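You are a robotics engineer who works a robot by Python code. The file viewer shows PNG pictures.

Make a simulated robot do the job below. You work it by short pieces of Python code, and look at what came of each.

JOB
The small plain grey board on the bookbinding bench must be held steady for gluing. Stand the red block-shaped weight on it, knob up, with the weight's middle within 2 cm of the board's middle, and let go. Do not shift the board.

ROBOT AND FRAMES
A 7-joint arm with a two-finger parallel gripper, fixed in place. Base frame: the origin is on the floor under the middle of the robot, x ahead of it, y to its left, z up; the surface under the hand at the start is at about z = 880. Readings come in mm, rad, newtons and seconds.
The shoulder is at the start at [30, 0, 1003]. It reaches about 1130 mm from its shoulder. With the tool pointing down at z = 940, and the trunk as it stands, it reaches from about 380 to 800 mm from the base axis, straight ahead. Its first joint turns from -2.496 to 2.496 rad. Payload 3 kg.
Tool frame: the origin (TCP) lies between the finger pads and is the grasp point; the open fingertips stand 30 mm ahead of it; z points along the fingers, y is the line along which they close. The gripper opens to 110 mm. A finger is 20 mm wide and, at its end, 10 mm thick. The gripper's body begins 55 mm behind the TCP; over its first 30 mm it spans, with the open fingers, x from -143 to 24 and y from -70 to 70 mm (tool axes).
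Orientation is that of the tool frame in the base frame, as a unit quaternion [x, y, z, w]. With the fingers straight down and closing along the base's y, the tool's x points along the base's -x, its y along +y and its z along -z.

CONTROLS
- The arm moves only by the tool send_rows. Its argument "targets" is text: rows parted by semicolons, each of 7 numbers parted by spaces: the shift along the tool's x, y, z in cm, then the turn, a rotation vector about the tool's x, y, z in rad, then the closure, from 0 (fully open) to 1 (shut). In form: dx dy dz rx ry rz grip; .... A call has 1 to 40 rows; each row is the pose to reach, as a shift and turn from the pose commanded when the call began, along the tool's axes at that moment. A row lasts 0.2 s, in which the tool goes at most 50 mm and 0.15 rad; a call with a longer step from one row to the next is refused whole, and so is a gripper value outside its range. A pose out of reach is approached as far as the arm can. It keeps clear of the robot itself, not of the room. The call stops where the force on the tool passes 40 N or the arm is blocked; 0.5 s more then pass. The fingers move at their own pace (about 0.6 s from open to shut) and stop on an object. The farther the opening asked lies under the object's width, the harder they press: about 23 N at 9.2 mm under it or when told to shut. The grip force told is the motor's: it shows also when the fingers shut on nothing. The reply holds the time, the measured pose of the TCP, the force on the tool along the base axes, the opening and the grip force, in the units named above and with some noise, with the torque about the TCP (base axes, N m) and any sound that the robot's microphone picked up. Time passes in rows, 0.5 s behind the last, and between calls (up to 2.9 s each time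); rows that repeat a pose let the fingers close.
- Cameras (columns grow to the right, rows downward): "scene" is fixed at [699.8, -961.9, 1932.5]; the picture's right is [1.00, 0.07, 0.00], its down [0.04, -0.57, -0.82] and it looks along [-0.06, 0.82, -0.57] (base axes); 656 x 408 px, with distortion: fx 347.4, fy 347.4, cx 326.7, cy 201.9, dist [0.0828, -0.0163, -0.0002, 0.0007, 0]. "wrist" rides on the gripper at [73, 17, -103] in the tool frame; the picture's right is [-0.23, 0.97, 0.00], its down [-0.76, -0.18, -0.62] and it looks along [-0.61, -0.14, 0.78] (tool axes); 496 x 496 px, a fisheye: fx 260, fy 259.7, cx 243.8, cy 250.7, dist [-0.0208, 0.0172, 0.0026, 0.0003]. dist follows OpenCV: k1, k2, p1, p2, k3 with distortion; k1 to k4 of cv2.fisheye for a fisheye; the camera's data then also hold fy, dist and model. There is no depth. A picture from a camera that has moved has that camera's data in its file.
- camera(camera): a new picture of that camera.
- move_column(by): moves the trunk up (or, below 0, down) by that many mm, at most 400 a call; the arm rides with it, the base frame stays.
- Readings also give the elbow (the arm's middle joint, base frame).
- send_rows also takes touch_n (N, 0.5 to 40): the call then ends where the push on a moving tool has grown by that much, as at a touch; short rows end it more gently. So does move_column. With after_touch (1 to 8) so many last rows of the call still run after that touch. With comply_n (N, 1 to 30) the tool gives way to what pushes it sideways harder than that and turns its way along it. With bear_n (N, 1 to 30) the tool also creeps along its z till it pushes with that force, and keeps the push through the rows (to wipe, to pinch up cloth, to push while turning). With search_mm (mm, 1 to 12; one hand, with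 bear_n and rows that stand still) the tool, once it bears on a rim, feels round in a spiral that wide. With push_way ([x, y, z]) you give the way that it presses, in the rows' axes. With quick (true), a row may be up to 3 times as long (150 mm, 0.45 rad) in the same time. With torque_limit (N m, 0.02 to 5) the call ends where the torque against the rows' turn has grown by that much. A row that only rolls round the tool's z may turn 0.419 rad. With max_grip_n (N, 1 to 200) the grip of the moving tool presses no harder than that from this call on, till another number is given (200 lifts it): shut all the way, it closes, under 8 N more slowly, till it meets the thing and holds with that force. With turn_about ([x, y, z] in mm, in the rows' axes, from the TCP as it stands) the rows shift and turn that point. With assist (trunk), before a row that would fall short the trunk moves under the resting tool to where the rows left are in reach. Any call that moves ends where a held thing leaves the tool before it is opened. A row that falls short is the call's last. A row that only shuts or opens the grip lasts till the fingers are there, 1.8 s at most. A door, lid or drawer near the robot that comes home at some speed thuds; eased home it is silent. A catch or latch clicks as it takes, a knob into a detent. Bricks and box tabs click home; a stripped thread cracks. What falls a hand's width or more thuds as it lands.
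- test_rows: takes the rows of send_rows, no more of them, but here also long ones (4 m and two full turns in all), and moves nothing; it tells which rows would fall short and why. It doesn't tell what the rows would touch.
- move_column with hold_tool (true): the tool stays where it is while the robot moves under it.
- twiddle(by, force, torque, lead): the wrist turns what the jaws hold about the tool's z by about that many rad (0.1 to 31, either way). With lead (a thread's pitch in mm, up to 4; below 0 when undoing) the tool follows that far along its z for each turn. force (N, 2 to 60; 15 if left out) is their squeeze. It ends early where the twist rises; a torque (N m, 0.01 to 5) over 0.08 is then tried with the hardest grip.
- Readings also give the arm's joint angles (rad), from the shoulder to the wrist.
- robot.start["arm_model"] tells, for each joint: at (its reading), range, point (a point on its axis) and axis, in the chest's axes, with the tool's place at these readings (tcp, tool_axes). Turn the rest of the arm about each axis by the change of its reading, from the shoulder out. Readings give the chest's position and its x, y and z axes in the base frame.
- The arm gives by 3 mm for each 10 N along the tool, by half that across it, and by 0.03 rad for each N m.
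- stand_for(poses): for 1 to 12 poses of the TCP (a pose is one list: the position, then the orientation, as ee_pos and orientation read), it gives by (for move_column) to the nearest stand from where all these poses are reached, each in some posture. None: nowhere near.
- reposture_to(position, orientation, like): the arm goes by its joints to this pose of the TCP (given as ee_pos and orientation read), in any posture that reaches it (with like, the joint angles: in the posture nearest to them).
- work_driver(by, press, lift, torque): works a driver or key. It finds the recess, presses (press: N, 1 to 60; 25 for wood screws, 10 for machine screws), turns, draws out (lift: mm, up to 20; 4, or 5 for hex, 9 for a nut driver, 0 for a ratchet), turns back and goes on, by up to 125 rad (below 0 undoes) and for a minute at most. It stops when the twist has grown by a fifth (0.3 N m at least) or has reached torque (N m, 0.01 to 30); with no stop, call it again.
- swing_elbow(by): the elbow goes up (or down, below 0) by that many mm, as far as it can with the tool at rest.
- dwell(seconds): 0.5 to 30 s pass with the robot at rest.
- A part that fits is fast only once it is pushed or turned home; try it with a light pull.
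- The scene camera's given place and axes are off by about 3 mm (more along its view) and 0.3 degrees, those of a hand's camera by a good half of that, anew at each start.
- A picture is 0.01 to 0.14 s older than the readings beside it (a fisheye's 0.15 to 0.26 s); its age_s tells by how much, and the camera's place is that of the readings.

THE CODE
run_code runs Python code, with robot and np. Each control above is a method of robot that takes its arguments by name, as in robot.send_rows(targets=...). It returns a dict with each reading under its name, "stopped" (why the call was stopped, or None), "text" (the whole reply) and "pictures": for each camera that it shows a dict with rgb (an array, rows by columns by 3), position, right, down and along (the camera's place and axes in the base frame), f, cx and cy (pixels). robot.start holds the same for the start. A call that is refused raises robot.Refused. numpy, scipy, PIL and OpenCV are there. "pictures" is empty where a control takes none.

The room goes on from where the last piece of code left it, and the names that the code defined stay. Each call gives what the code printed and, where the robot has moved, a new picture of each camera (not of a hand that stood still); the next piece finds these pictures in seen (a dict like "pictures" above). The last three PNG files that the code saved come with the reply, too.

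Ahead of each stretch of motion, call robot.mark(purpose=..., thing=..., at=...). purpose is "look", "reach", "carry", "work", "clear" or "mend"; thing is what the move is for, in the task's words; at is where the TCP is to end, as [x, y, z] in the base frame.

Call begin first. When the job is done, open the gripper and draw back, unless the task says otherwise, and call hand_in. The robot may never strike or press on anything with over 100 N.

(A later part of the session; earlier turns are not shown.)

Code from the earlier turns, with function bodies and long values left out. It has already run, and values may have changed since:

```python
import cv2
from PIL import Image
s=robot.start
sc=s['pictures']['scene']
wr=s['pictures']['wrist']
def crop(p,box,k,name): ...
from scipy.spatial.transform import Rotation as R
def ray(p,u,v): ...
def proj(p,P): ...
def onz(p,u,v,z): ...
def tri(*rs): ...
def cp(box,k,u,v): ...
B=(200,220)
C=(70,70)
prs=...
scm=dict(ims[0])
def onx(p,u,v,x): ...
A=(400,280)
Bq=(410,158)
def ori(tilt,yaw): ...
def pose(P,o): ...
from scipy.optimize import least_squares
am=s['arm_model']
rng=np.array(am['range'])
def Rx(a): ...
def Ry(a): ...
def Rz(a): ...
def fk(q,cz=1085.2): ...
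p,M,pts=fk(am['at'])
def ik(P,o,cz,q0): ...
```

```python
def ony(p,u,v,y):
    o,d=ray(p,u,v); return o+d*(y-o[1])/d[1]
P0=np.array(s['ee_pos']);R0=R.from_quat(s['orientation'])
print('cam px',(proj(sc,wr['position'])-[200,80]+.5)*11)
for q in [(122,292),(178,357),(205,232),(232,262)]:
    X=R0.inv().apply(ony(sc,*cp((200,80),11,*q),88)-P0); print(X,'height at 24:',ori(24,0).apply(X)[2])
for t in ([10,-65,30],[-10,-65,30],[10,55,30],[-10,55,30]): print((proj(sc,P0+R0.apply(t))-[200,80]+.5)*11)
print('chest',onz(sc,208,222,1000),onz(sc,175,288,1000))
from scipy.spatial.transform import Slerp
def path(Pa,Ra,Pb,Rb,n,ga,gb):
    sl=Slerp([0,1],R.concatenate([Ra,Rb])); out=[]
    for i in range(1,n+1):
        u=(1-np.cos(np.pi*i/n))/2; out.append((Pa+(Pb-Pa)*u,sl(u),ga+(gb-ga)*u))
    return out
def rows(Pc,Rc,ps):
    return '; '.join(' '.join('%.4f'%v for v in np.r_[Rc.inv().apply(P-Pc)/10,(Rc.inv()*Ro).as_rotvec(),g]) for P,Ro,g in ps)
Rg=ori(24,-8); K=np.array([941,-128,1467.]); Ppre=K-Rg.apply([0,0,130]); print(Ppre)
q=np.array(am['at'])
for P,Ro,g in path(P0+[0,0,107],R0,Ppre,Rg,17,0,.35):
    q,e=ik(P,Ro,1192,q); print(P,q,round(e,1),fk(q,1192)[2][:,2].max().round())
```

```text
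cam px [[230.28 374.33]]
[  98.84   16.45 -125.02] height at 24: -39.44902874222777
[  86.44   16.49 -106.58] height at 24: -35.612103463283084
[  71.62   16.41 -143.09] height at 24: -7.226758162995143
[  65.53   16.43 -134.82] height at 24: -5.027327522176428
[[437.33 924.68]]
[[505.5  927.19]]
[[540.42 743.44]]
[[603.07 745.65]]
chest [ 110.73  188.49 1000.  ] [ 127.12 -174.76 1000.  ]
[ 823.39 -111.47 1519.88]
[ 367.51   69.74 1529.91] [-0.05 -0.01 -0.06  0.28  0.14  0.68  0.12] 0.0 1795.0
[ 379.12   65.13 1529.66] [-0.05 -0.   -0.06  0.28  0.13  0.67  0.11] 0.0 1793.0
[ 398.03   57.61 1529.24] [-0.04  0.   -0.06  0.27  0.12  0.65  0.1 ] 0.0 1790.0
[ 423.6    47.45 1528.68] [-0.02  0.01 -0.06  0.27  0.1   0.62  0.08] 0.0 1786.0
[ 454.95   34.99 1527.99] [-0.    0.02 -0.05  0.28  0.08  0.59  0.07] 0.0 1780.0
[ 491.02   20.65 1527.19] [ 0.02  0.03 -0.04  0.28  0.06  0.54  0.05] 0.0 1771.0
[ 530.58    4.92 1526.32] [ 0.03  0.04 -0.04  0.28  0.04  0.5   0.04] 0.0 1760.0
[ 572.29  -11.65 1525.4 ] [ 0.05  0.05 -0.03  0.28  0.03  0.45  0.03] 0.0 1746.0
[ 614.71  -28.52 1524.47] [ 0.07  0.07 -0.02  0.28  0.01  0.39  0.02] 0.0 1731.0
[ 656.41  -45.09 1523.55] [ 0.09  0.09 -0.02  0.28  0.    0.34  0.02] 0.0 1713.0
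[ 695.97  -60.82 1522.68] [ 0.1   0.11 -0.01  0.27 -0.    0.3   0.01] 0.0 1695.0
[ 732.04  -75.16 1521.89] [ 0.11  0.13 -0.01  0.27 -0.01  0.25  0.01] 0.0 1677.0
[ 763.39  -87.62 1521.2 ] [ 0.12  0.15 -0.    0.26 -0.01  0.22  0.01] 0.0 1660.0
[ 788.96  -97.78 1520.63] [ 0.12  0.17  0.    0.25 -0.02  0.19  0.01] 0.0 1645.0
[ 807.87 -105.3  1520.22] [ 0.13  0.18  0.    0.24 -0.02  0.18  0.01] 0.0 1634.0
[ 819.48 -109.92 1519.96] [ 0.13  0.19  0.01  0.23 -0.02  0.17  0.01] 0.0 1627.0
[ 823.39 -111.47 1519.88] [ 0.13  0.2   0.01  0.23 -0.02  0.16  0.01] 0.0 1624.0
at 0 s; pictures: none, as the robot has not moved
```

```python
robot.mark(purpose='reach',thing='red block-shaped weight',at=[float(v) for v in Ppre])
r=robot.move_column(by=107); print(r['text'])
Pc=np.array(r['ee_pos']);Rc=R.from_quat(r['orientation'])
T=rows(Pc,Rc,path(Pc,Rc,Ppre,Rg,17,0,.35))
t=robot.test_rows(targets=T); print(t)
```

```text
clock: 1.8
ee_pos: [364.4, 72.1, 1529.2]
orientation: [0.0, 1.0, -0.001, 0.0]
wrist_force: [0.1, -1.1, -0.3]
wrist_torque: [-0.01, -0.06, 0.06]
grip_width: 110.0
grip_force: 0.1
joint angles: [-0.058, -0.005, -0.065, 0.274, 0.145, 0.686, 0.124]
elbow: [129.5, 43.1, 1735.2]
trunk travel left (down, up): [-488.0, 2.0]
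chest position: [0.5, -0.0, 1193.3]
chest axes: [[1.0, 0.0, -0.0003], [0.0, 1.0, 0.0], [0.0003, 0.0, 1.0]]
{'stopped': None, 'text': 'every row is in reach', 'every row is in reach': '', 'pictures': {}}
at 2 s; pictures: scene, wrist
```

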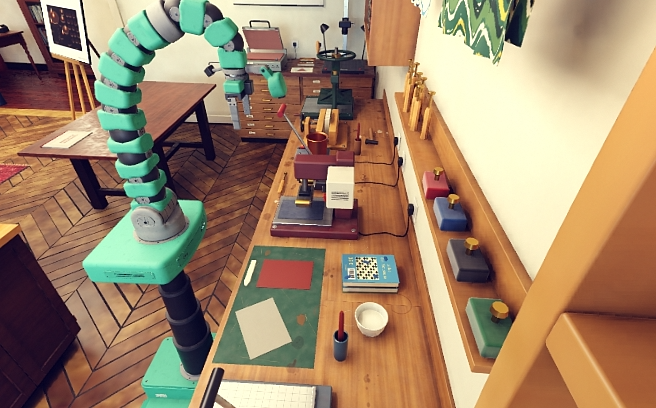

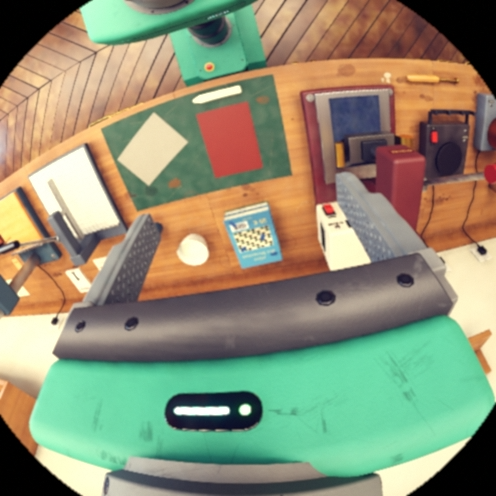

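```python
wr1=seen['wrist']
r=robot.send_rows(targets=T); print(r['text'])
Pc=Ppre.copy();Rc=Rg
```

```text
clock: 6.7
ee_pos: [821.7, -112.9, 1521.2]
orientation: [0.061, 0.836, -0.037, 0.544]
wrist_force: [-0.6, 0.5, -0.3]
wrist_torque: [0.02, 0.0, 0.01]
grip_width: 71.1
grip_force: 0.0
joint angles: [0.12, 0.195, 0.014, 0.227, -0.026, 0.164, 0.007]
elbow: [373.8, -47.8, 1616.0]
joints allow a turn about the tool's z of: [2.967, -2.967]
trunk travel left (down, up): [-488.0, 2.0]
chest position: [0.8, -0.0, 1193.4]
chest axes: [[1.0, 0.0, -0.0005], [0.0, 1.0, 0.0], [0.0005, 0.0, 1.0]]
at 7 s; pictures: scene, wrist
```

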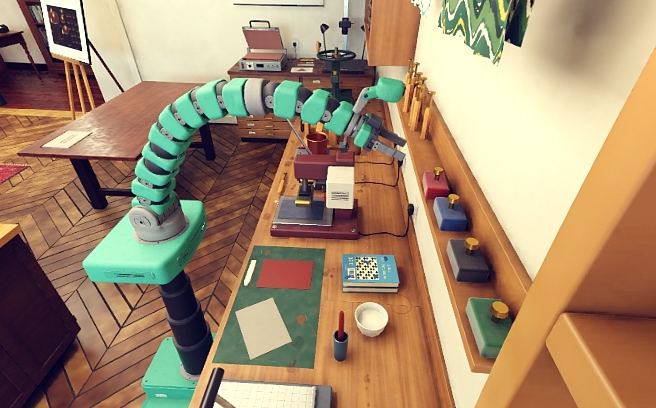

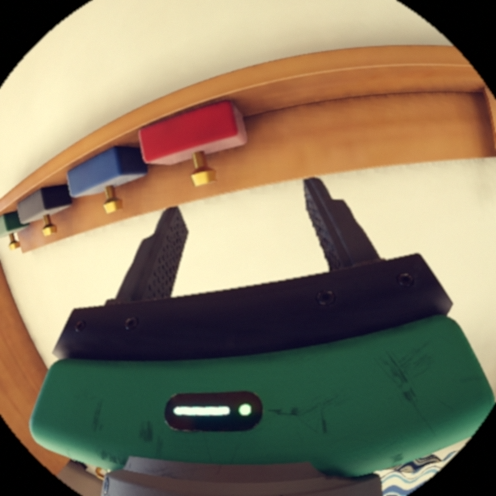

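```python
def avg(cam,n=4):
    ims=[robot.camera(camera=cam)['pictures'][cam] for _ in range(n)]
    m=dict(ims[0]); m['rgb']=np.mean([i['rgb'] for i in ims],0).round().astype(np.uint8)
    for k in ('position','right','down','along'): m[k]=np.mean([i[k] for i in ims],0)
    return m
w2=avg('wrist'); print(w2['position'],w2['along'])
crop(w2,(130,85,260,200),8,'a.png')
crop(w2,(0,130,160,260),6,'b.png')
crop(w2,(140,160,360,310),5,'c.png')
```

```text
[ 702.   -78.8 1498.8] [ 0.93 -0.28  0.23]
at 7 s; pictures: a.png, b.png, c.png
```

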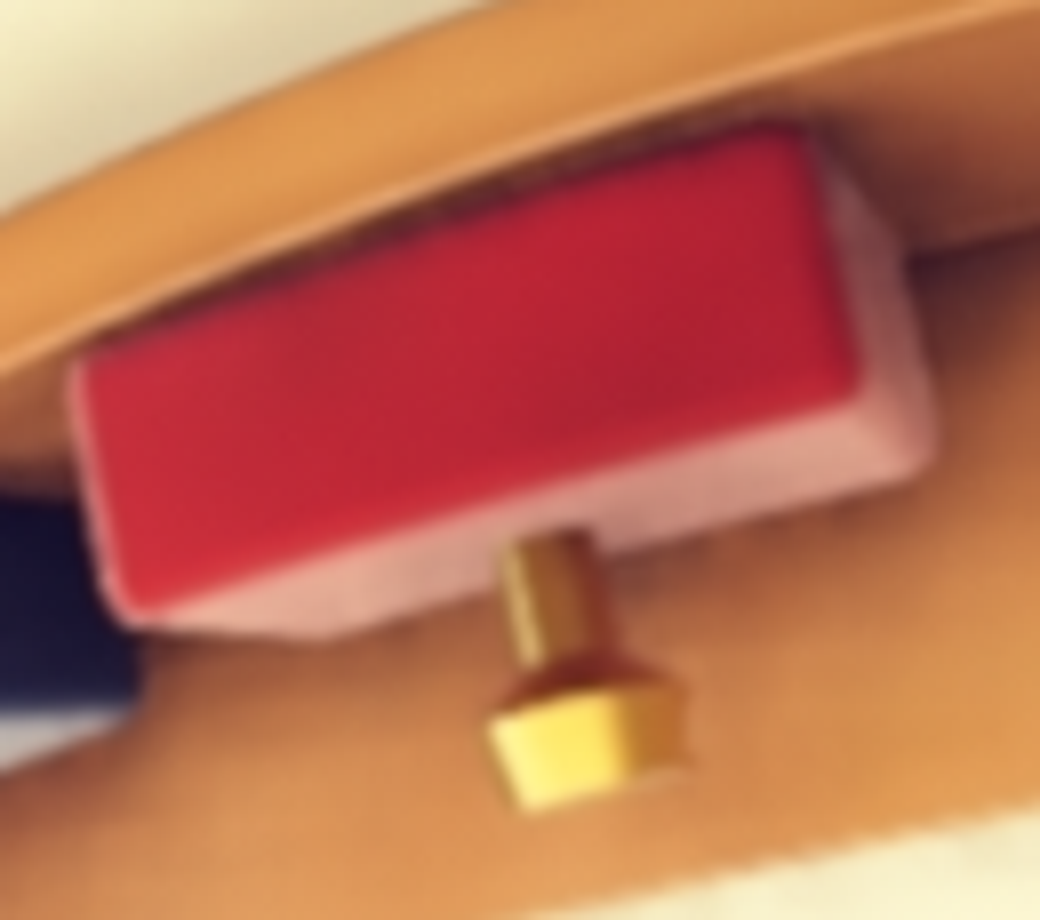

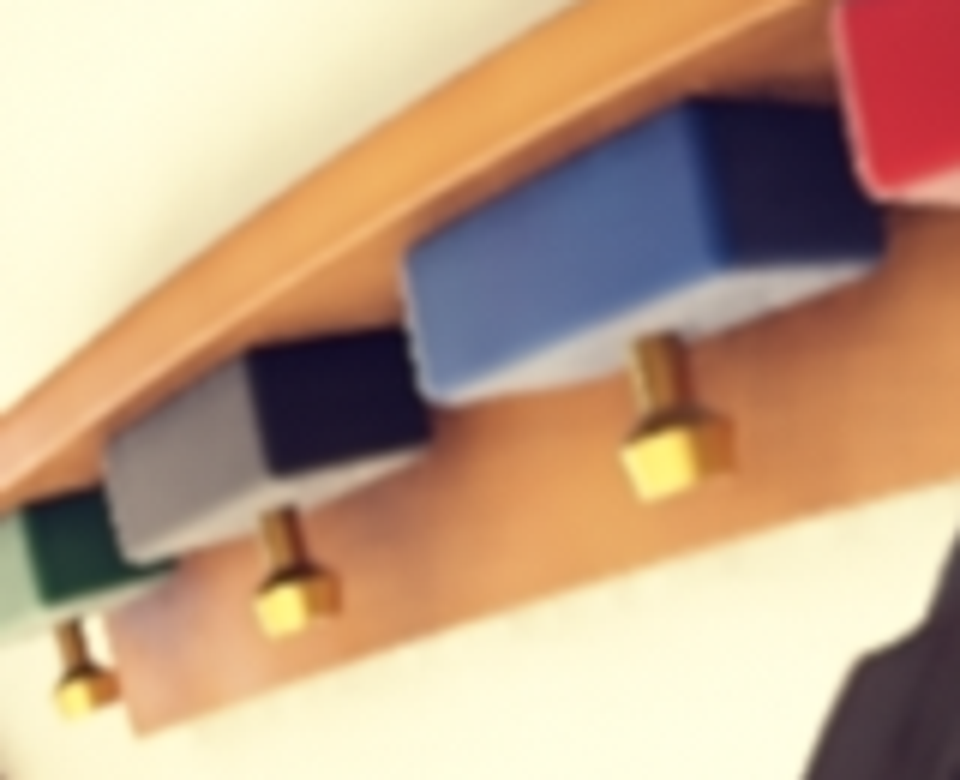

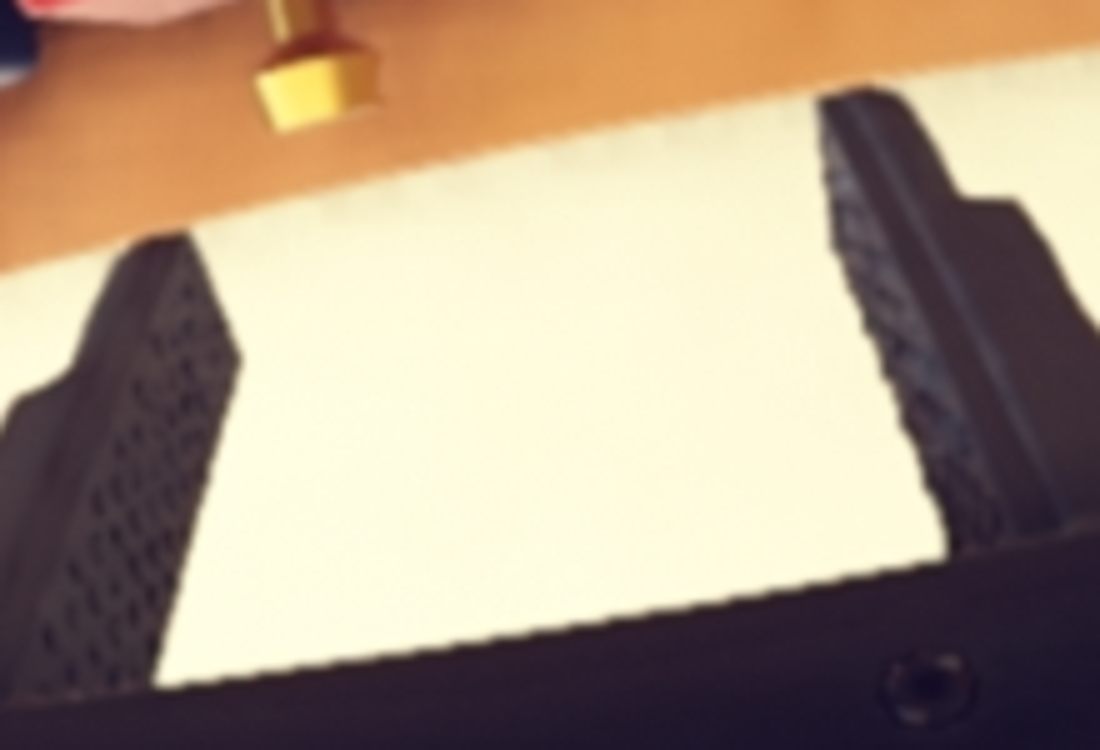

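```python
W=(130,85)
for nm,a,b in [('knobtop',(515,198),(603,785)),('stembase',(480,388),(545,543)),('top near front',(318,540),(122,622)),('bot near front',(280,738),(68,362)),('top far front',(272,238),(868,398)),('top near back',(708,570),(322,640)),('top far back',(610,252),(935,460)),('bot far front',(220,410),(805,115))]:
    print(nm,tri(ray(sc,*cp(Bq,18,*a)),ray(w2,*cp(W,8,*b))))
print('blue',tri(ray(sc,*cp(Bq,18,790,698)),ray(w2,*cp((0,130),6,688,485))))
print('green',tri(ray(sc,*cp((400,280),8,803,217)),ray(w2,*cp((0,130),6,92,708))))
Pm=np.array(r['ee_pos']);Rm=R.from_quat(r['orientation'])
for t in ([10,-35.5,30],[-10,-35.5,30],[10,35.5,30],[-10,35.5,30]): print((proj(w2,Pm+Rm.apply(t))-[140,160]+.5)*5, (proj(sc,Pm+Rm.apply(t))-[330,70]+.5)*10)
s2=avg('scene'); crop(s2,(330,70,430,175),10,'a.png')
# rectified view
def rect(p,Pt,f=1500,n=900,name='b.png'):
    a=Pt-p['position'];a/=np.linalg.norm(a);rr=np.cross(a,[0,0,1]);rr/=np.linalg.norm(rr);dd=np.cross(a,rr)
    u,v=np.meshgrid(np.arange(n)-n/2,np.arange(n)-n/2)
    X=p['position']+a*f+u.reshape(-1,1)*rr+v.reshape(-1,1)*dd
    m=proj(p,X).reshape(n,n,2).astype(np.float32)
    Image.fromarray(cv2.remap(p['rgb'],m[...,0],m[...,1],cv2.INTER_CUBIC)).save(name)
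    return dict(position=p['position'],right=rr,down=dd,along=a,f=f,fy=f,cx=n/2,cy=n/2,dist=np.zeros(5),model='radial')
v2=rect(w2,np.array([941,-128,1450.]),1700)
```

```text
knobtop (array([ 929.18, -166.27, 1489.24]), [3.8, 3.8])
stembase (array([ 929.45, -167.01, 1459.05]), [3.3, 3.3])
top near front (array([ 900.09, -206.91, 1457.53]), [3.3, 3.3])
bot near front (array([ 899.95, -207.51, 1425.18]), [2.9, 2.9])
top far front (array([ 907.98, -121.53, 1457.31]), [3.2, 3.2])
top near back (array([ 952.24, -210.75, 1457.62]), [2.8, 2.8])
top far back (array([ 956.3 , -125.07, 1457.59]), [4.0, 4.0])
bot far front (array([ 904.93, -120.55, 1426.53]), [3.2, 3.2])
blue (array([ 938.55, -290.7 , 1488.96]), [3.2, 3.2])
green (array([ 939.12, -588.98, 1486.41]), [2.6, 2.6])
[[205.29 224.58]] [[722.67 930.25]]
[[260.12 359.87]] [[764.32 869.84]]
[[806.32  98.26]] [[732.76 807.79]]
[[825.53 249.27]] [[772.16 749.26]]
at 7 s; pictures: a.png, b.png
```

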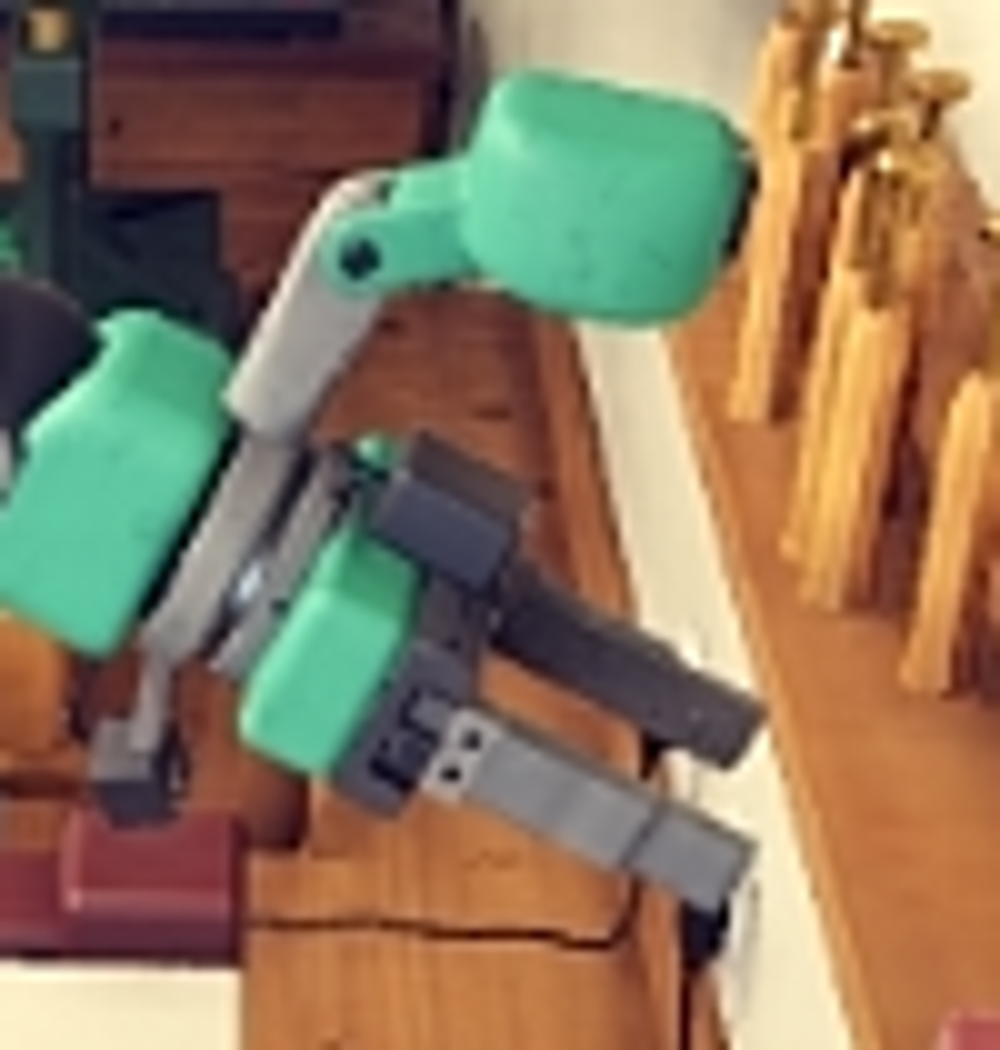

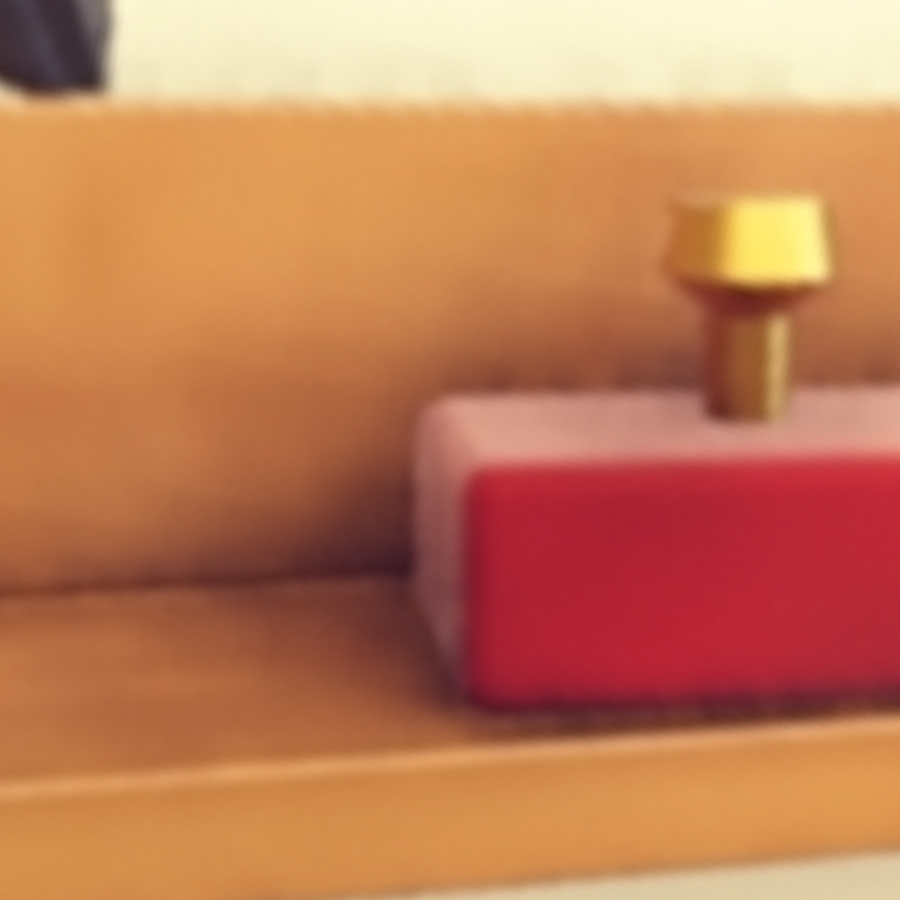

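```python
def adj(p,dt,dr,local=False):
    q=dict(p); M=np.stack([p['right'],p['down'],p['along']],1)
    M2=M@R.from_rotvec(dr).as_matrix(); q['position']=p['position']+M@dt
    q['right'],q['down'],q['along']=M2.T; return q
pairs=[(cp(B,5,*a),wr,cp(C,4,*b)) for a,b in prs]
wp=[((515,198),(603,785)),((480,388),(545,543)),((318,540),(122,622)),((280,738),(68,362)),((272,238),(868,398)),((708,570),(322,640)),((610,252),(935,460)),((220,410),(805,115))]
pairs+=[(cp(Bq,18,*a),w2,cp(W,8,*b)) for a,b in wp]
pairs+=[(cp(Bq,18,790,698),w2,cp((0,130),6,688,485)),(cp((400,280),8,803,217),w2,cp((0,130),6,92,708))]
ks=[(Pm+Rm.apply(t),cp((330,70),10,*u)) for t,u in [([-10,35.5,30],(768,712)),([10,35.5,30],(728,771)),([-10,-45.5,30],(756,848)),([10,-45.5,30],(720,908))]]
ks+=[(P0+R0.apply(t),cp((200,80),11,*u)) for t,u in [([10,-65,30],(431,891)),([-10,-65,30],(497,892)),([10,55,30],(532,710)),([-10,55,30],(598,712))]]
kw=[(Pm+Rm.apply(t),cp((140,160),5,*u)) for t,u in [([10,-35.5,30],(188,229)),([-10,-35.5,30],(243,360)),([10,35.5,30],(815,98)),([-10,35.5,30],(833,250))]]
def res(x):
    S=adj(sc,x[:3],x[3:6]); e=[x[:3]/3,x[3:6]/.005,x[6:9]/1.7,x[9:12]/.003]
    for i,(a,w,b) in enumerate(pairs):
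        Wc=adj(w,x[6:9],x[9:12]); X,_=tri(ray(S,*a),ray(Wc,*b))
        e+= [(proj(S,X)[0]-a)/.6,(proj(Wc,X)[0]-b)/1.]
        if i<11: e.append([(X[2]-884)/5])
    for X,u in ks: e.append((proj(S,X)[0]-u)/.6)
    for X,u in kw: e.append((proj(adj(w2,x[6:9],x[9:12]),X)[0]-u)/2)
    return np.concatenate(e)
sol=least_squares(res,np.zeros(12),x_scale=[1]*3+[.002]*3+[1]*3+[.002]*3); xs=sol.x
print(xs[:3],np.degrees(xs[3:6]),xs[6:9],np.degrees(xs[9:]),sol.cost)
SC=lambda p: adj(p,xs[:3],xs[3:6]); WC=lambda p: adj(p,xs[6:9],xs[9:])
Xs=[]
for a,w,b in pairs:
    X,e=tri(ray(SC(sc),*a),ray(WC(w),*b)); Xs.append(X); print(X,e)
Xs=np.array(Xs); print('board',Xs[:4].mean(0))
v2=rect(WC(w2),Xs[12],2000)
```

```text
[1.68 2.35 0.31] [-0.35 -0.03  0.11] [-0.17 -1.    0.77] [-0.17  0.03 -0.09] 11.536144238730392
[ 316.78 -183.47  881.65] [0.4, 0.4]
[ 436.97 -112.52  884.22] [0.5, 0.5]
[ 538.49 -286.68  884.6 ] [0.2, 0.2]
[ 417.58 -356.47  884.62] [0.8, 0.8]
[299.73 166.07 881.89] [0.6, 0.6]
[617.86 166.56 878.82] [0.8, 0.8]
[ 299.9  -370.19  881.07] [0.2, 0.2]
[363.95  83.17 882.79] [0.1, 0.1]
[571.84  82.14 882.58] [1.3, 1.3]
[573.43 -67.24 882.99] [0.6, 0.6]
[365.   -67.49 882.95] [0.2, 0.2]
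[ 931.43 -169.14 1485.59] [0.2, 0.2]
[ 932.04 -170.12 1455.21] [0.5, 0.5]
[ 902.81 -210.82 1453.95] [0.2, 0.2]
[ 902.9  -211.61 1421.23] [0.4, 0.4]
[ 910.57 -124.17 1453.12] [0.8, 0.8]
[ 954.79 -214.24 1454.09] [0.9, 0.9]
[ 958.74 -127.67 1453.52] [0.1, 0.1]
[ 907.93 -123.28 1421.92] [0.6, 0.6]
[ 940.83 -294.94 1486.22] [0.2, 0.2]
[ 940.44 -594.58 1485.81] [0.4, 0.4]
board [ 427.46 -234.79  883.77]
at 7 s; pictures: b.png
```

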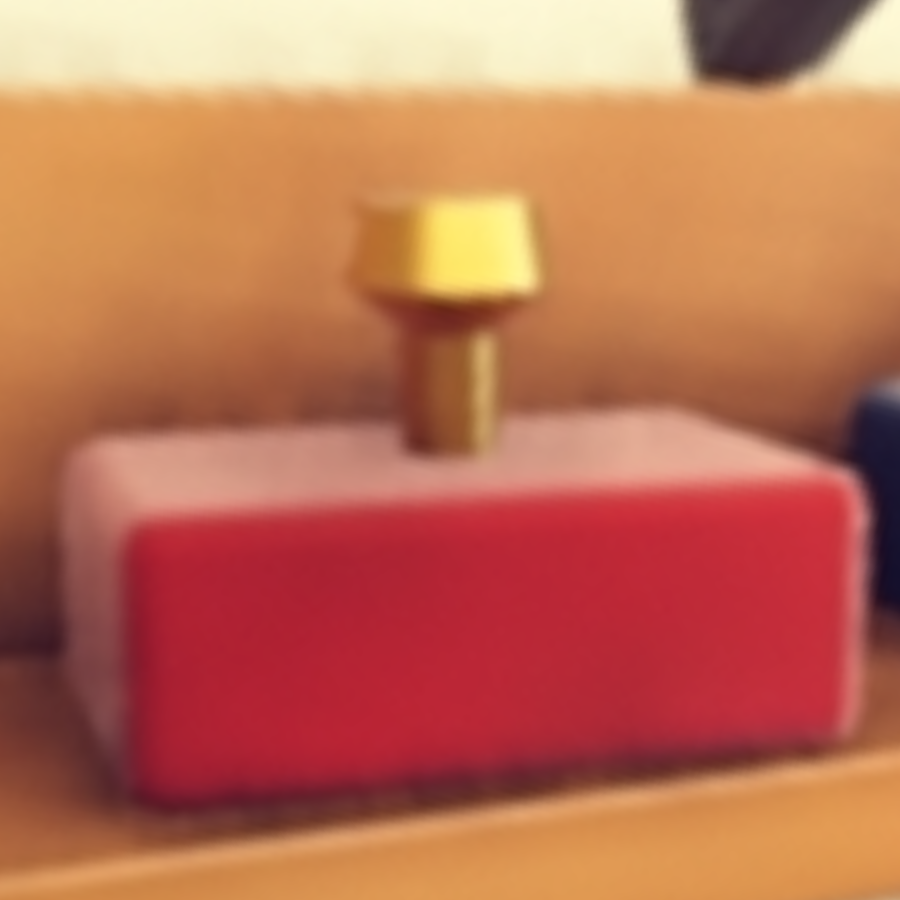

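```python
K=np.array([931.7,-169.6,1477.5]); BC=Xs[:4].mean(0)
def bez(ctrl,Ra,Rb,n,ga,gb,rotend=1.):
    from math import comb
    m=len(ctrl)-1; tt=np.linspace(0,1,600)
    c=sum(comb(m,k)*(tt**k*(1-tt)**(m-k))[:,None]*np.array(ctrl[k]) for k in range(m+1))
    L=np.r_[0,np.cumsum(np.linalg.norm(np.diff(c,axis=0),axis=1))];L/=L[-1]
    sl=Slerp([0,1],R.concatenate([Ra,Rb])); out=[]
    for i in range(1,n+1):
        u=(1-np.cos(np.pi*i/n))/2; out.append((np.array([np.interp(u,L,c[:,j]) for j in range(3)]),sl(min(1,u/rotend)),ga+(gb-ga)*u))
    return out
for tilt in (22,23,24,25):
    Rg=ori(tilt,-10.6); Pg=K-Rg.apply([0,0,10])
    ap=bez([Pc,Pg-Rg.apply([0,0,70]),Pg],Rc,Rg,9,.35,.5,.7)
    lift=[(Pg+[0,0,h],Rg,.5) for h in (5,10,15,20,25)]
    Rp=ori(tilt,-30.5); Pp=np.r_[BC[:2],1460]-Rp.apply([0,0,10])
    ca=path(Pg+[0,0,20],Rg,Pp,Rp,20,.5,.5)
    print(tilt,Pg,robot.test_rows(targets=rows(Pc,Rc,ap+lift+ca))['text'])
    for h in (0,20): print(ik(Pg+[0,0,h],Rg,1193.4,np.array([.18,.3,0,.1,0,.2,0])))
    print(ik(Pp,Rp,1193.4,np.array([.5,-.1,0,.6,0,0,0])))
```

```text
22 [ 922.59 -167.89 1481.25] every row is in reach
(array([ 0.18,  0.35,  0.  ,  0.04,  0.  ,  0.24, -0.  ]), np.float64(7.061575472472533e-05))
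(array([ 0.18,  0.39,  0.  , -0.03,  0.  ,  0.3 , -0.  ]), np.float64(0.00042081538654996776))
(array([ 0.54, -0.14,  0.  ,  0.62, -0.  , -0.04, -0.  ]), np.float64(2.4412028501684536e-05))
23 [ 922.65 -167.91 1481.41] would fall short: row 14, 22, 23, 24, 25, 26, 27, 28, 29, 30, 31, 32, 33, 34 (row 14: the arm can't take that pose from this posture; short by 6.0 mm and 0.0 rad; another posture of the arm reaches the last pose; with assist the robot looks for a place from which the rows are in reach)
(array([ 0.18,  0.36,  0.  ,  0.02,  0.  ,  0.26, -0.  ]), np.float64(0.00011345867646919881))
(array([ 0.19,  0.41,  0.  , -0.07,  0.  ,  0.34, -0.  ]), np.float64(1.7695470291470579))
(array([ 0.53, -0.14,  0.  ,  0.61, -0.  , -0.02, -0.  ]), np.float64(2.2357496146722755e-05))
24 [ 922.72 -167.92 1481.57] would fall short: row 13, 14, 15 (row 13: the arm can't take that pose from this posture; short by 6.0 mm and 0.0 rad; another posture of the arm reaches the last pose; with assist the robot looks for a place from which the rows are in reach)
(array([ 0.18,  0.38,  0.  , -0.  ,  0.  ,  0.29, -0.  ]), np.float64(0.0002031936518903796))
(array([ 0.19,  0.41,  0.  , -0.07,  0.  ,  0.34, -0.  ]), np.float64(4.57586394394408))
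(array([ 0.53, -0.14,  0.  ,  0.61, -0.  , -0.01, -0.  ]), np.float64(2.061955368997985e-05))
25 [ 922.79 -167.93 1481.73] would fall short: row 11, 12, 13, 14, 15, 22, 23, 24, 25, 26, 27, 28, 29, 30, 31, 32, 33, 34 (row 11: the arm can't take that pose from this posture; short by 6.0 mm and 0.0 rad; another posture of the arm reaches the last pose; with assist the robot looks for a place from which the rows are in reach)
(array([ 0.18,  0.4 ,  0.  , -0.05,  0.  ,  0.33, -0.  ]), np.float64(0.0009023407663794762))
(array([ 0.19,  0.41,  0.  , -0.07,  0.  ,  0.35, -0.  ]), np.float64(7.409464836903629))
(array([ 0.53, -0.13,  0.  ,  0.6 , -0.  , -0.  , -0.  ]), np.float64(1.9265695467671336e-05))
at 7 s; pictures: scene, wrist
```

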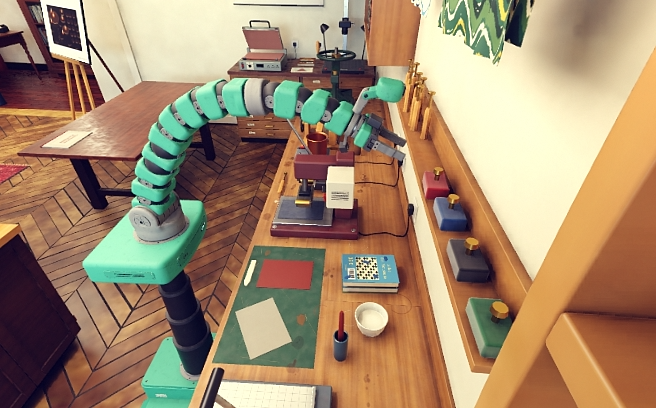

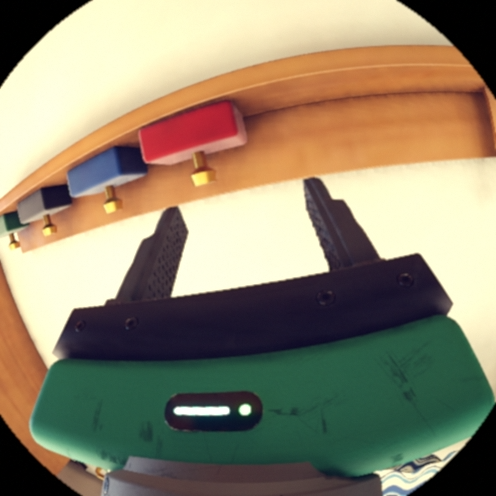

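```python
tilt=22; Rg=ori(tilt,-10.6); Pg=K-Rg.apply([0,0,10])
robot.mark(purpose='reach',thing='red block-shaped weight',at=[float(v) for v in Pg])
Pc=(Pc+Pm)/2
ap=bez([Pc,Pg-Rg.apply([0,0,70]),Pg],Rc,Rg,9,.35,.5,.7)
r=robot.send_rows(targets=rows(Pc,Rc,ap)); print(r['text'])
Pc=Pg.copy();Rc=Rg
print(Pg,(Rg.inv()*R.from_quat(r['orientation'])).as_rotvec()*1000)
w3=avg('wrist');s3=avg('scene')
crop(w3,(140,110,360,310),5,'a.png'); crop(s3,(380,130,470,210),12,'b.png')
print((proj(WC(w3),[Xs[11],Xs[12]])-[140,110]+.5)*5)
```

```text
clock: 8.7
ee_pos: [920.6, -169.0, 1482.8]
orientation: [0.077, 0.825, -0.049, 0.558]
wrist_force: [0.3, 0.7, 0.3]
wrist_torque: [-0.02, -0.01, 0.0]
grip_width: 55.6
grip_force: 0.0
joint angles: [0.133, 0.356, 0.035, 0.035, 0.002, 0.25, -0.033]
elbow: [478.7, -80.9, 1512.6]
joints allow a turn about the tool's z of: [3.142, -3.142]
trunk travel left (down, up): [-488.0, 2.0]
chest position: [0.4, -0.5, 1193.7]
chest axes: [[1.0, 0.0, -0.0008], [0.0, 1.0, -0.0001], [0.0008, 0.0001, 1.0]]
[ 922.59 -167.89 1481.25] [-4.04 -2.08  3.85]
[[545.14 638.86]
 [473.53 352.48]]
at 9 s; pictures: scene, wrist, a.png, b.png
```

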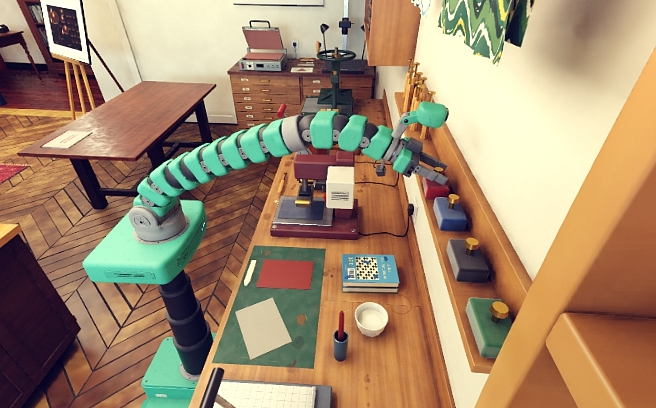

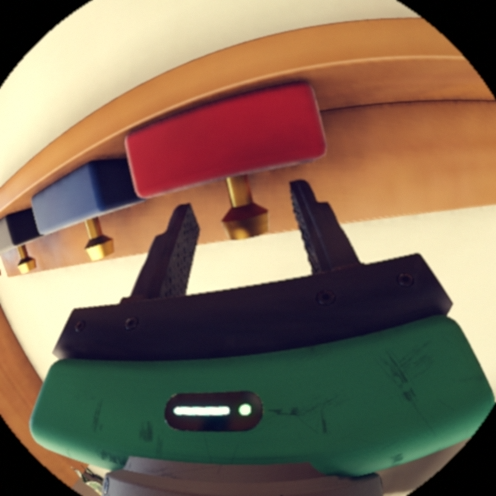

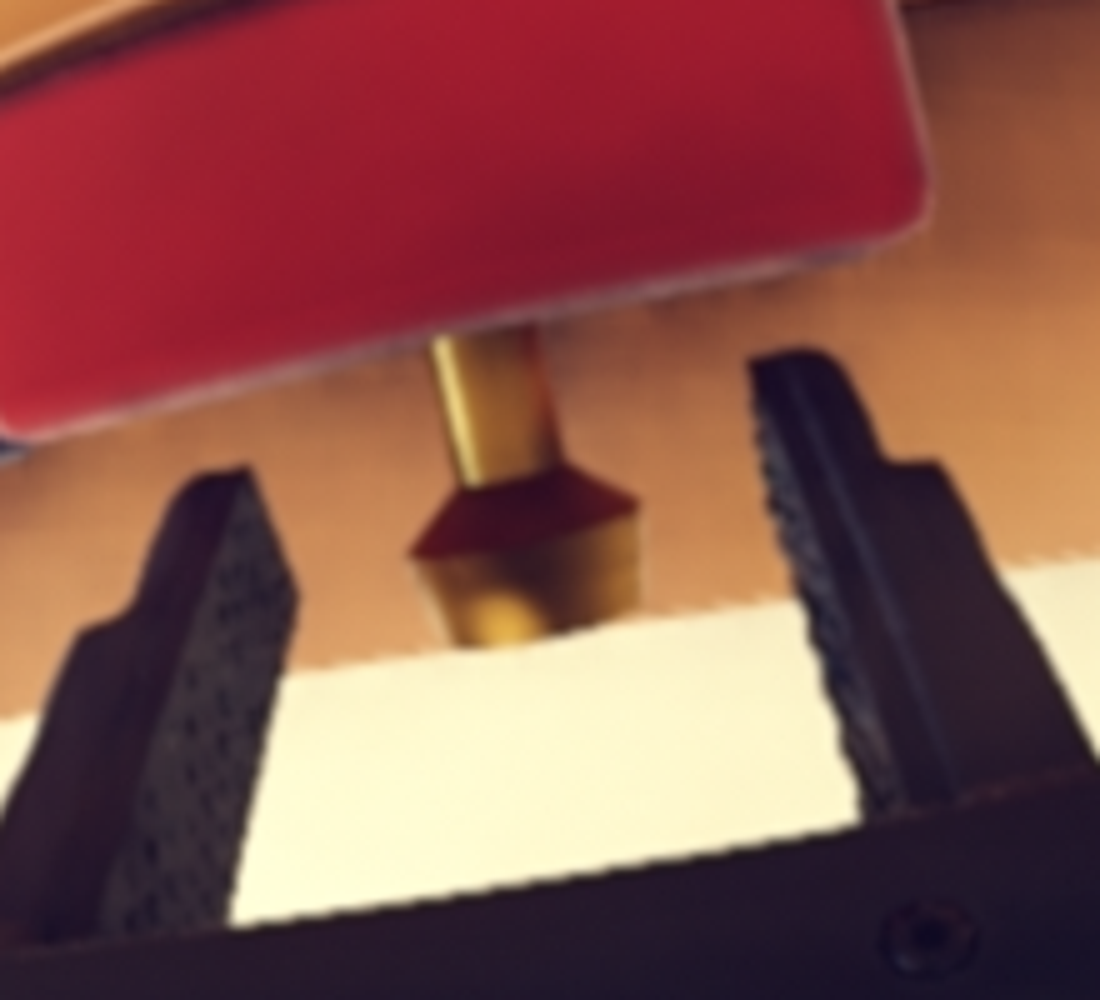

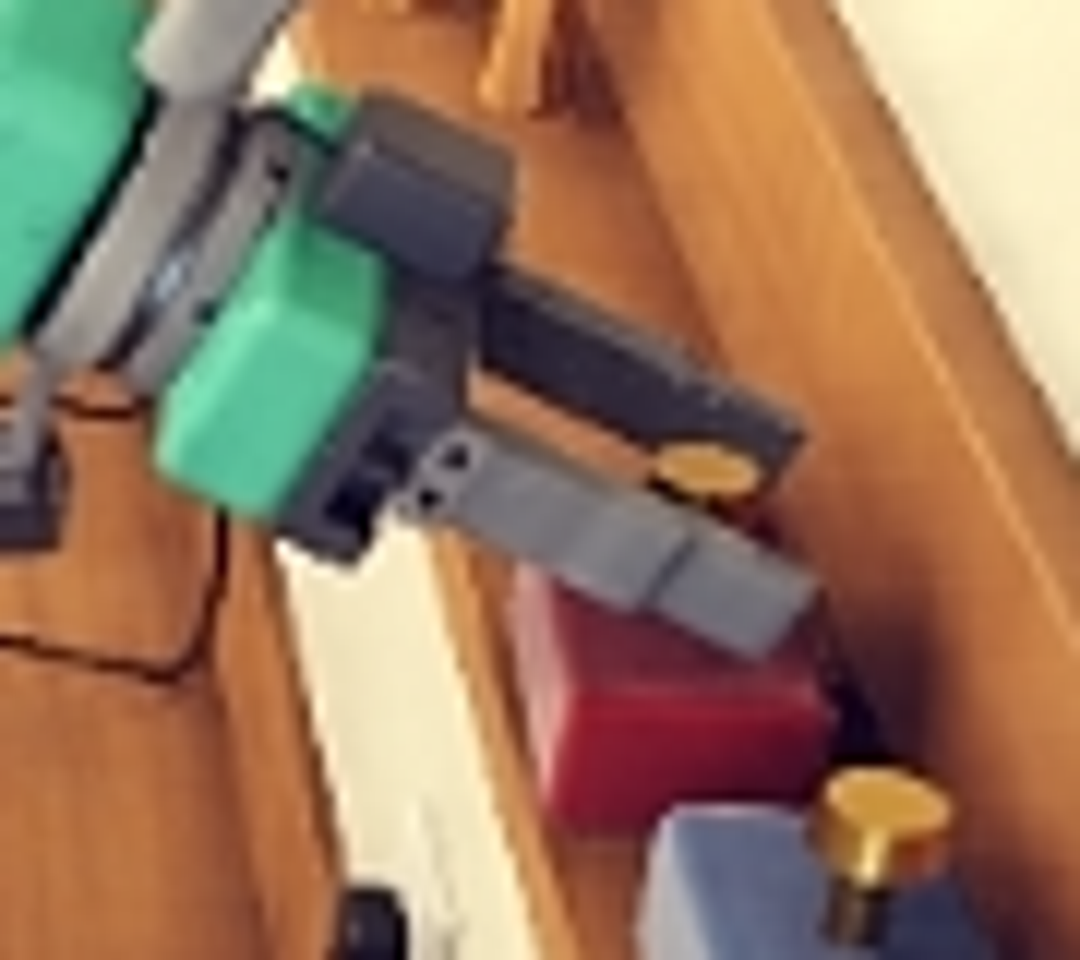

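```python
Pm=np.array(r['ee_pos']);Rm=R.from_quat(r['orientation'])
ring,e=tri(ray(WC(w3),*cp((140,110),5,525,529)),ray(v2,446,284),ray(SC(sc),*cp(Bq,18,503,262))); print(ring,e,Rm.inv().apply(ring-Pm))
a=ray(WC(w3),*cp((140,110),5,408,555))[1];b=ray(WC(w3),*cp((140,110),5,642,502))[1]
print('dia',np.arccos(a@b)*np.linalg.norm(ring-WC(w3)['position']))
print('tip low',Pm+Rm.apply([10,0,30]))
```

```text
[ 931.87 -169.17 1475.01] [1.1, 1.1, 0.2] [ 3.1   1.84 13.21]
dia 24.506146002943265
tip low [ 944.33 -173.28 1462.34]
at 9 s; pictures: none, as the robot has not moved
```

```python
Pg=Pc+Rc.apply([2,1.5,2])
robot.mark(purpose='reach',thing='red block-shaped weight',at=[float(v) for v in Pg])
r=robot.send_rows(targets=rows(Pc,Rc,[(Pg,Rc,.65),(Pg,Rc,1)])); print(r['text'])
Pc=Pg.copy()
w4=avg('wrist',2); crop(w4,(110,60,360,300),4,'a.png'); r4=r
```

```text
clock: 9.6
ee_pos: [924.1, -168.9, 1480.0]
orientation: [0.077, 0.825, -0.049, 0.558]
wrist_force: [1.5, -1.3, 1.4]
wrist_torque: [0.0, 0.02, 0.13]
grip_width: 25.4
grip_force: 22.3
joint angles: [0.131, 0.354, 0.035, 0.04, -0.003, 0.243, -0.028]
elbow: [478.1, -82.2, 1510.1]
joints allow a turn about the tool's z of: [3.142, -3.142]
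trunk travel left (down, up): [-488.0, 2.0]
chest position: [0.4, -0.7, 1193.7]
chest axes: [[1.0, 0.0, -0.0008], [0.0, 1.0, 0.0001], [0.0008, -0.0001, 1.0]]
at 10 s; pictures: scene, wrist, a.png
```

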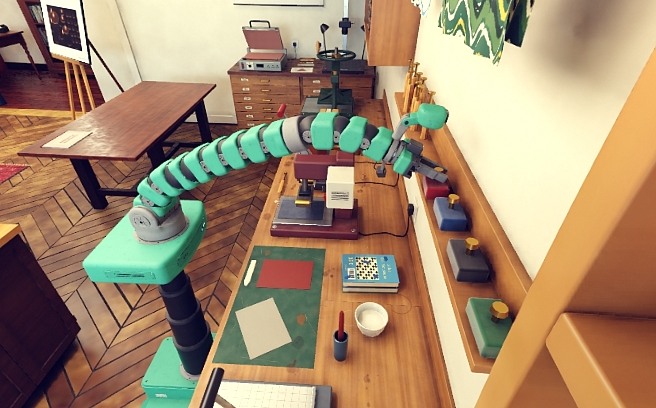

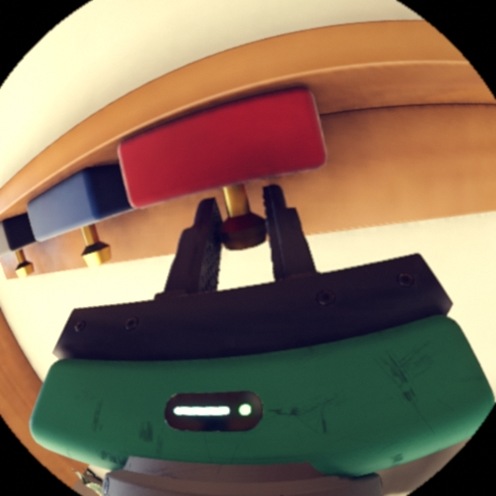

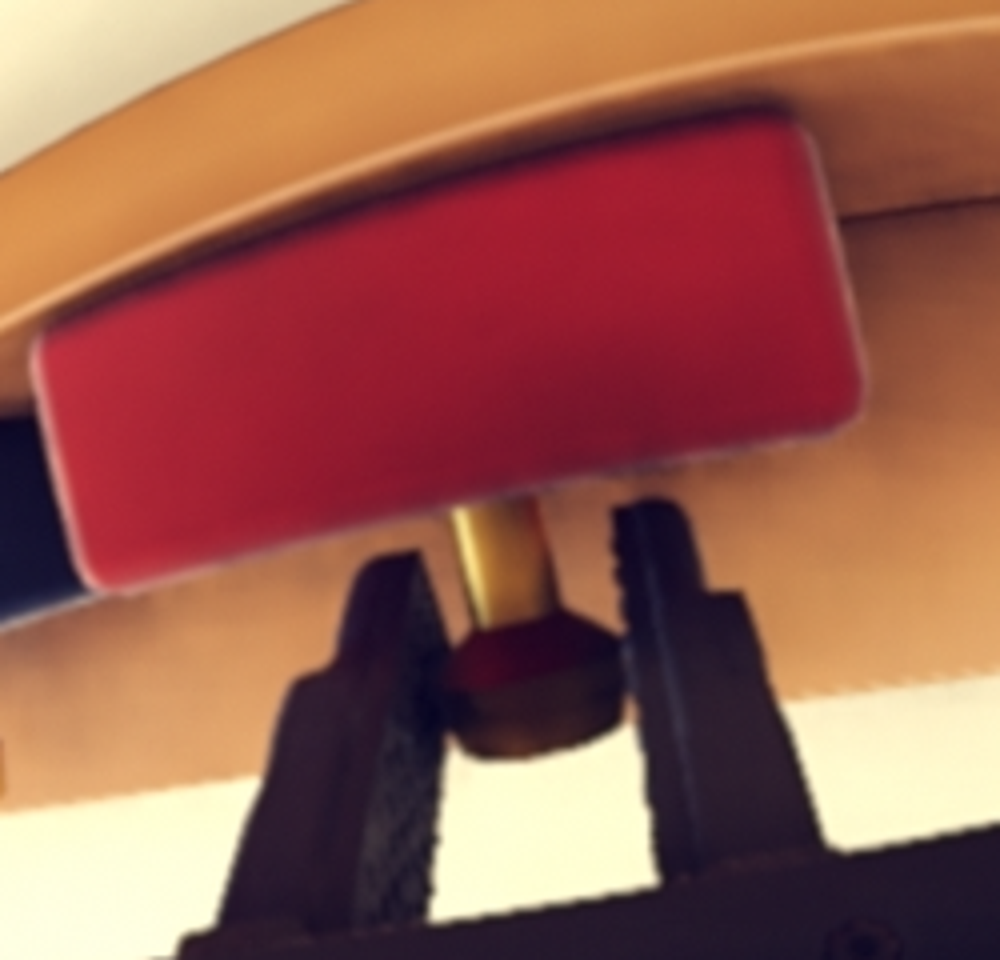

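```python
Pl=Pc+[-5,1,20]
robot.mark(purpose='carry',thing='red block-shaped weight',at=[float(v) for v in Pl])
r=robot.send_rows(targets=rows(Pc,Rc,path(Pc,Rc,Pl,Rc,5,1,1))); print(r['text'])
Pc=Pl.copy()
w5=avg('wrist',2); crop(w5,(110,60,360,300),4,'a.png')
Rp=ori(tilt,-30.5); Pp=np.r_[BC[:2],1470]-Rp.apply([1,0,10.5])*[1,1,0]
ca=bez([Pc,Pc+[-200,30,5],Pp],Rc,Rp,24,1,1)
print(Pp,robot.test_rows(targets=rows(Pc,Rc,ca))['text'])
```

```text
clock: 11.8
ee_pos: [918.9, -165.9, 1498.6]
orientation: [0.077, 0.826, -0.049, 0.556]
wrist_force: [-0.7, 0.1, -10.1]
wrist_torque: [0.02, 0.09, 0.02]
grip_width: 25.4
grip_force: 23.0
joint angles: [0.133, 0.358, 0.033, 0.016, -0.002, 0.274, -0.028]
elbow: [480.4, -81.1, 1513.8]
joints allow a turn about the tool's z of: [2.967, -2.967]
trunk travel left (down, up): [-488.0, 2.0]
chest position: [0.6, -0.1, 1194.1]
chest axes: [[1.0, 0.0, -0.0015], [0.0, 1.0, 0.0001], [0.0015, -0.0001, 1.0]]
[ 419.39 -230.03 1470.  ] every row is in reach
at 12 s; pictures: scene, wrist, a.png
```

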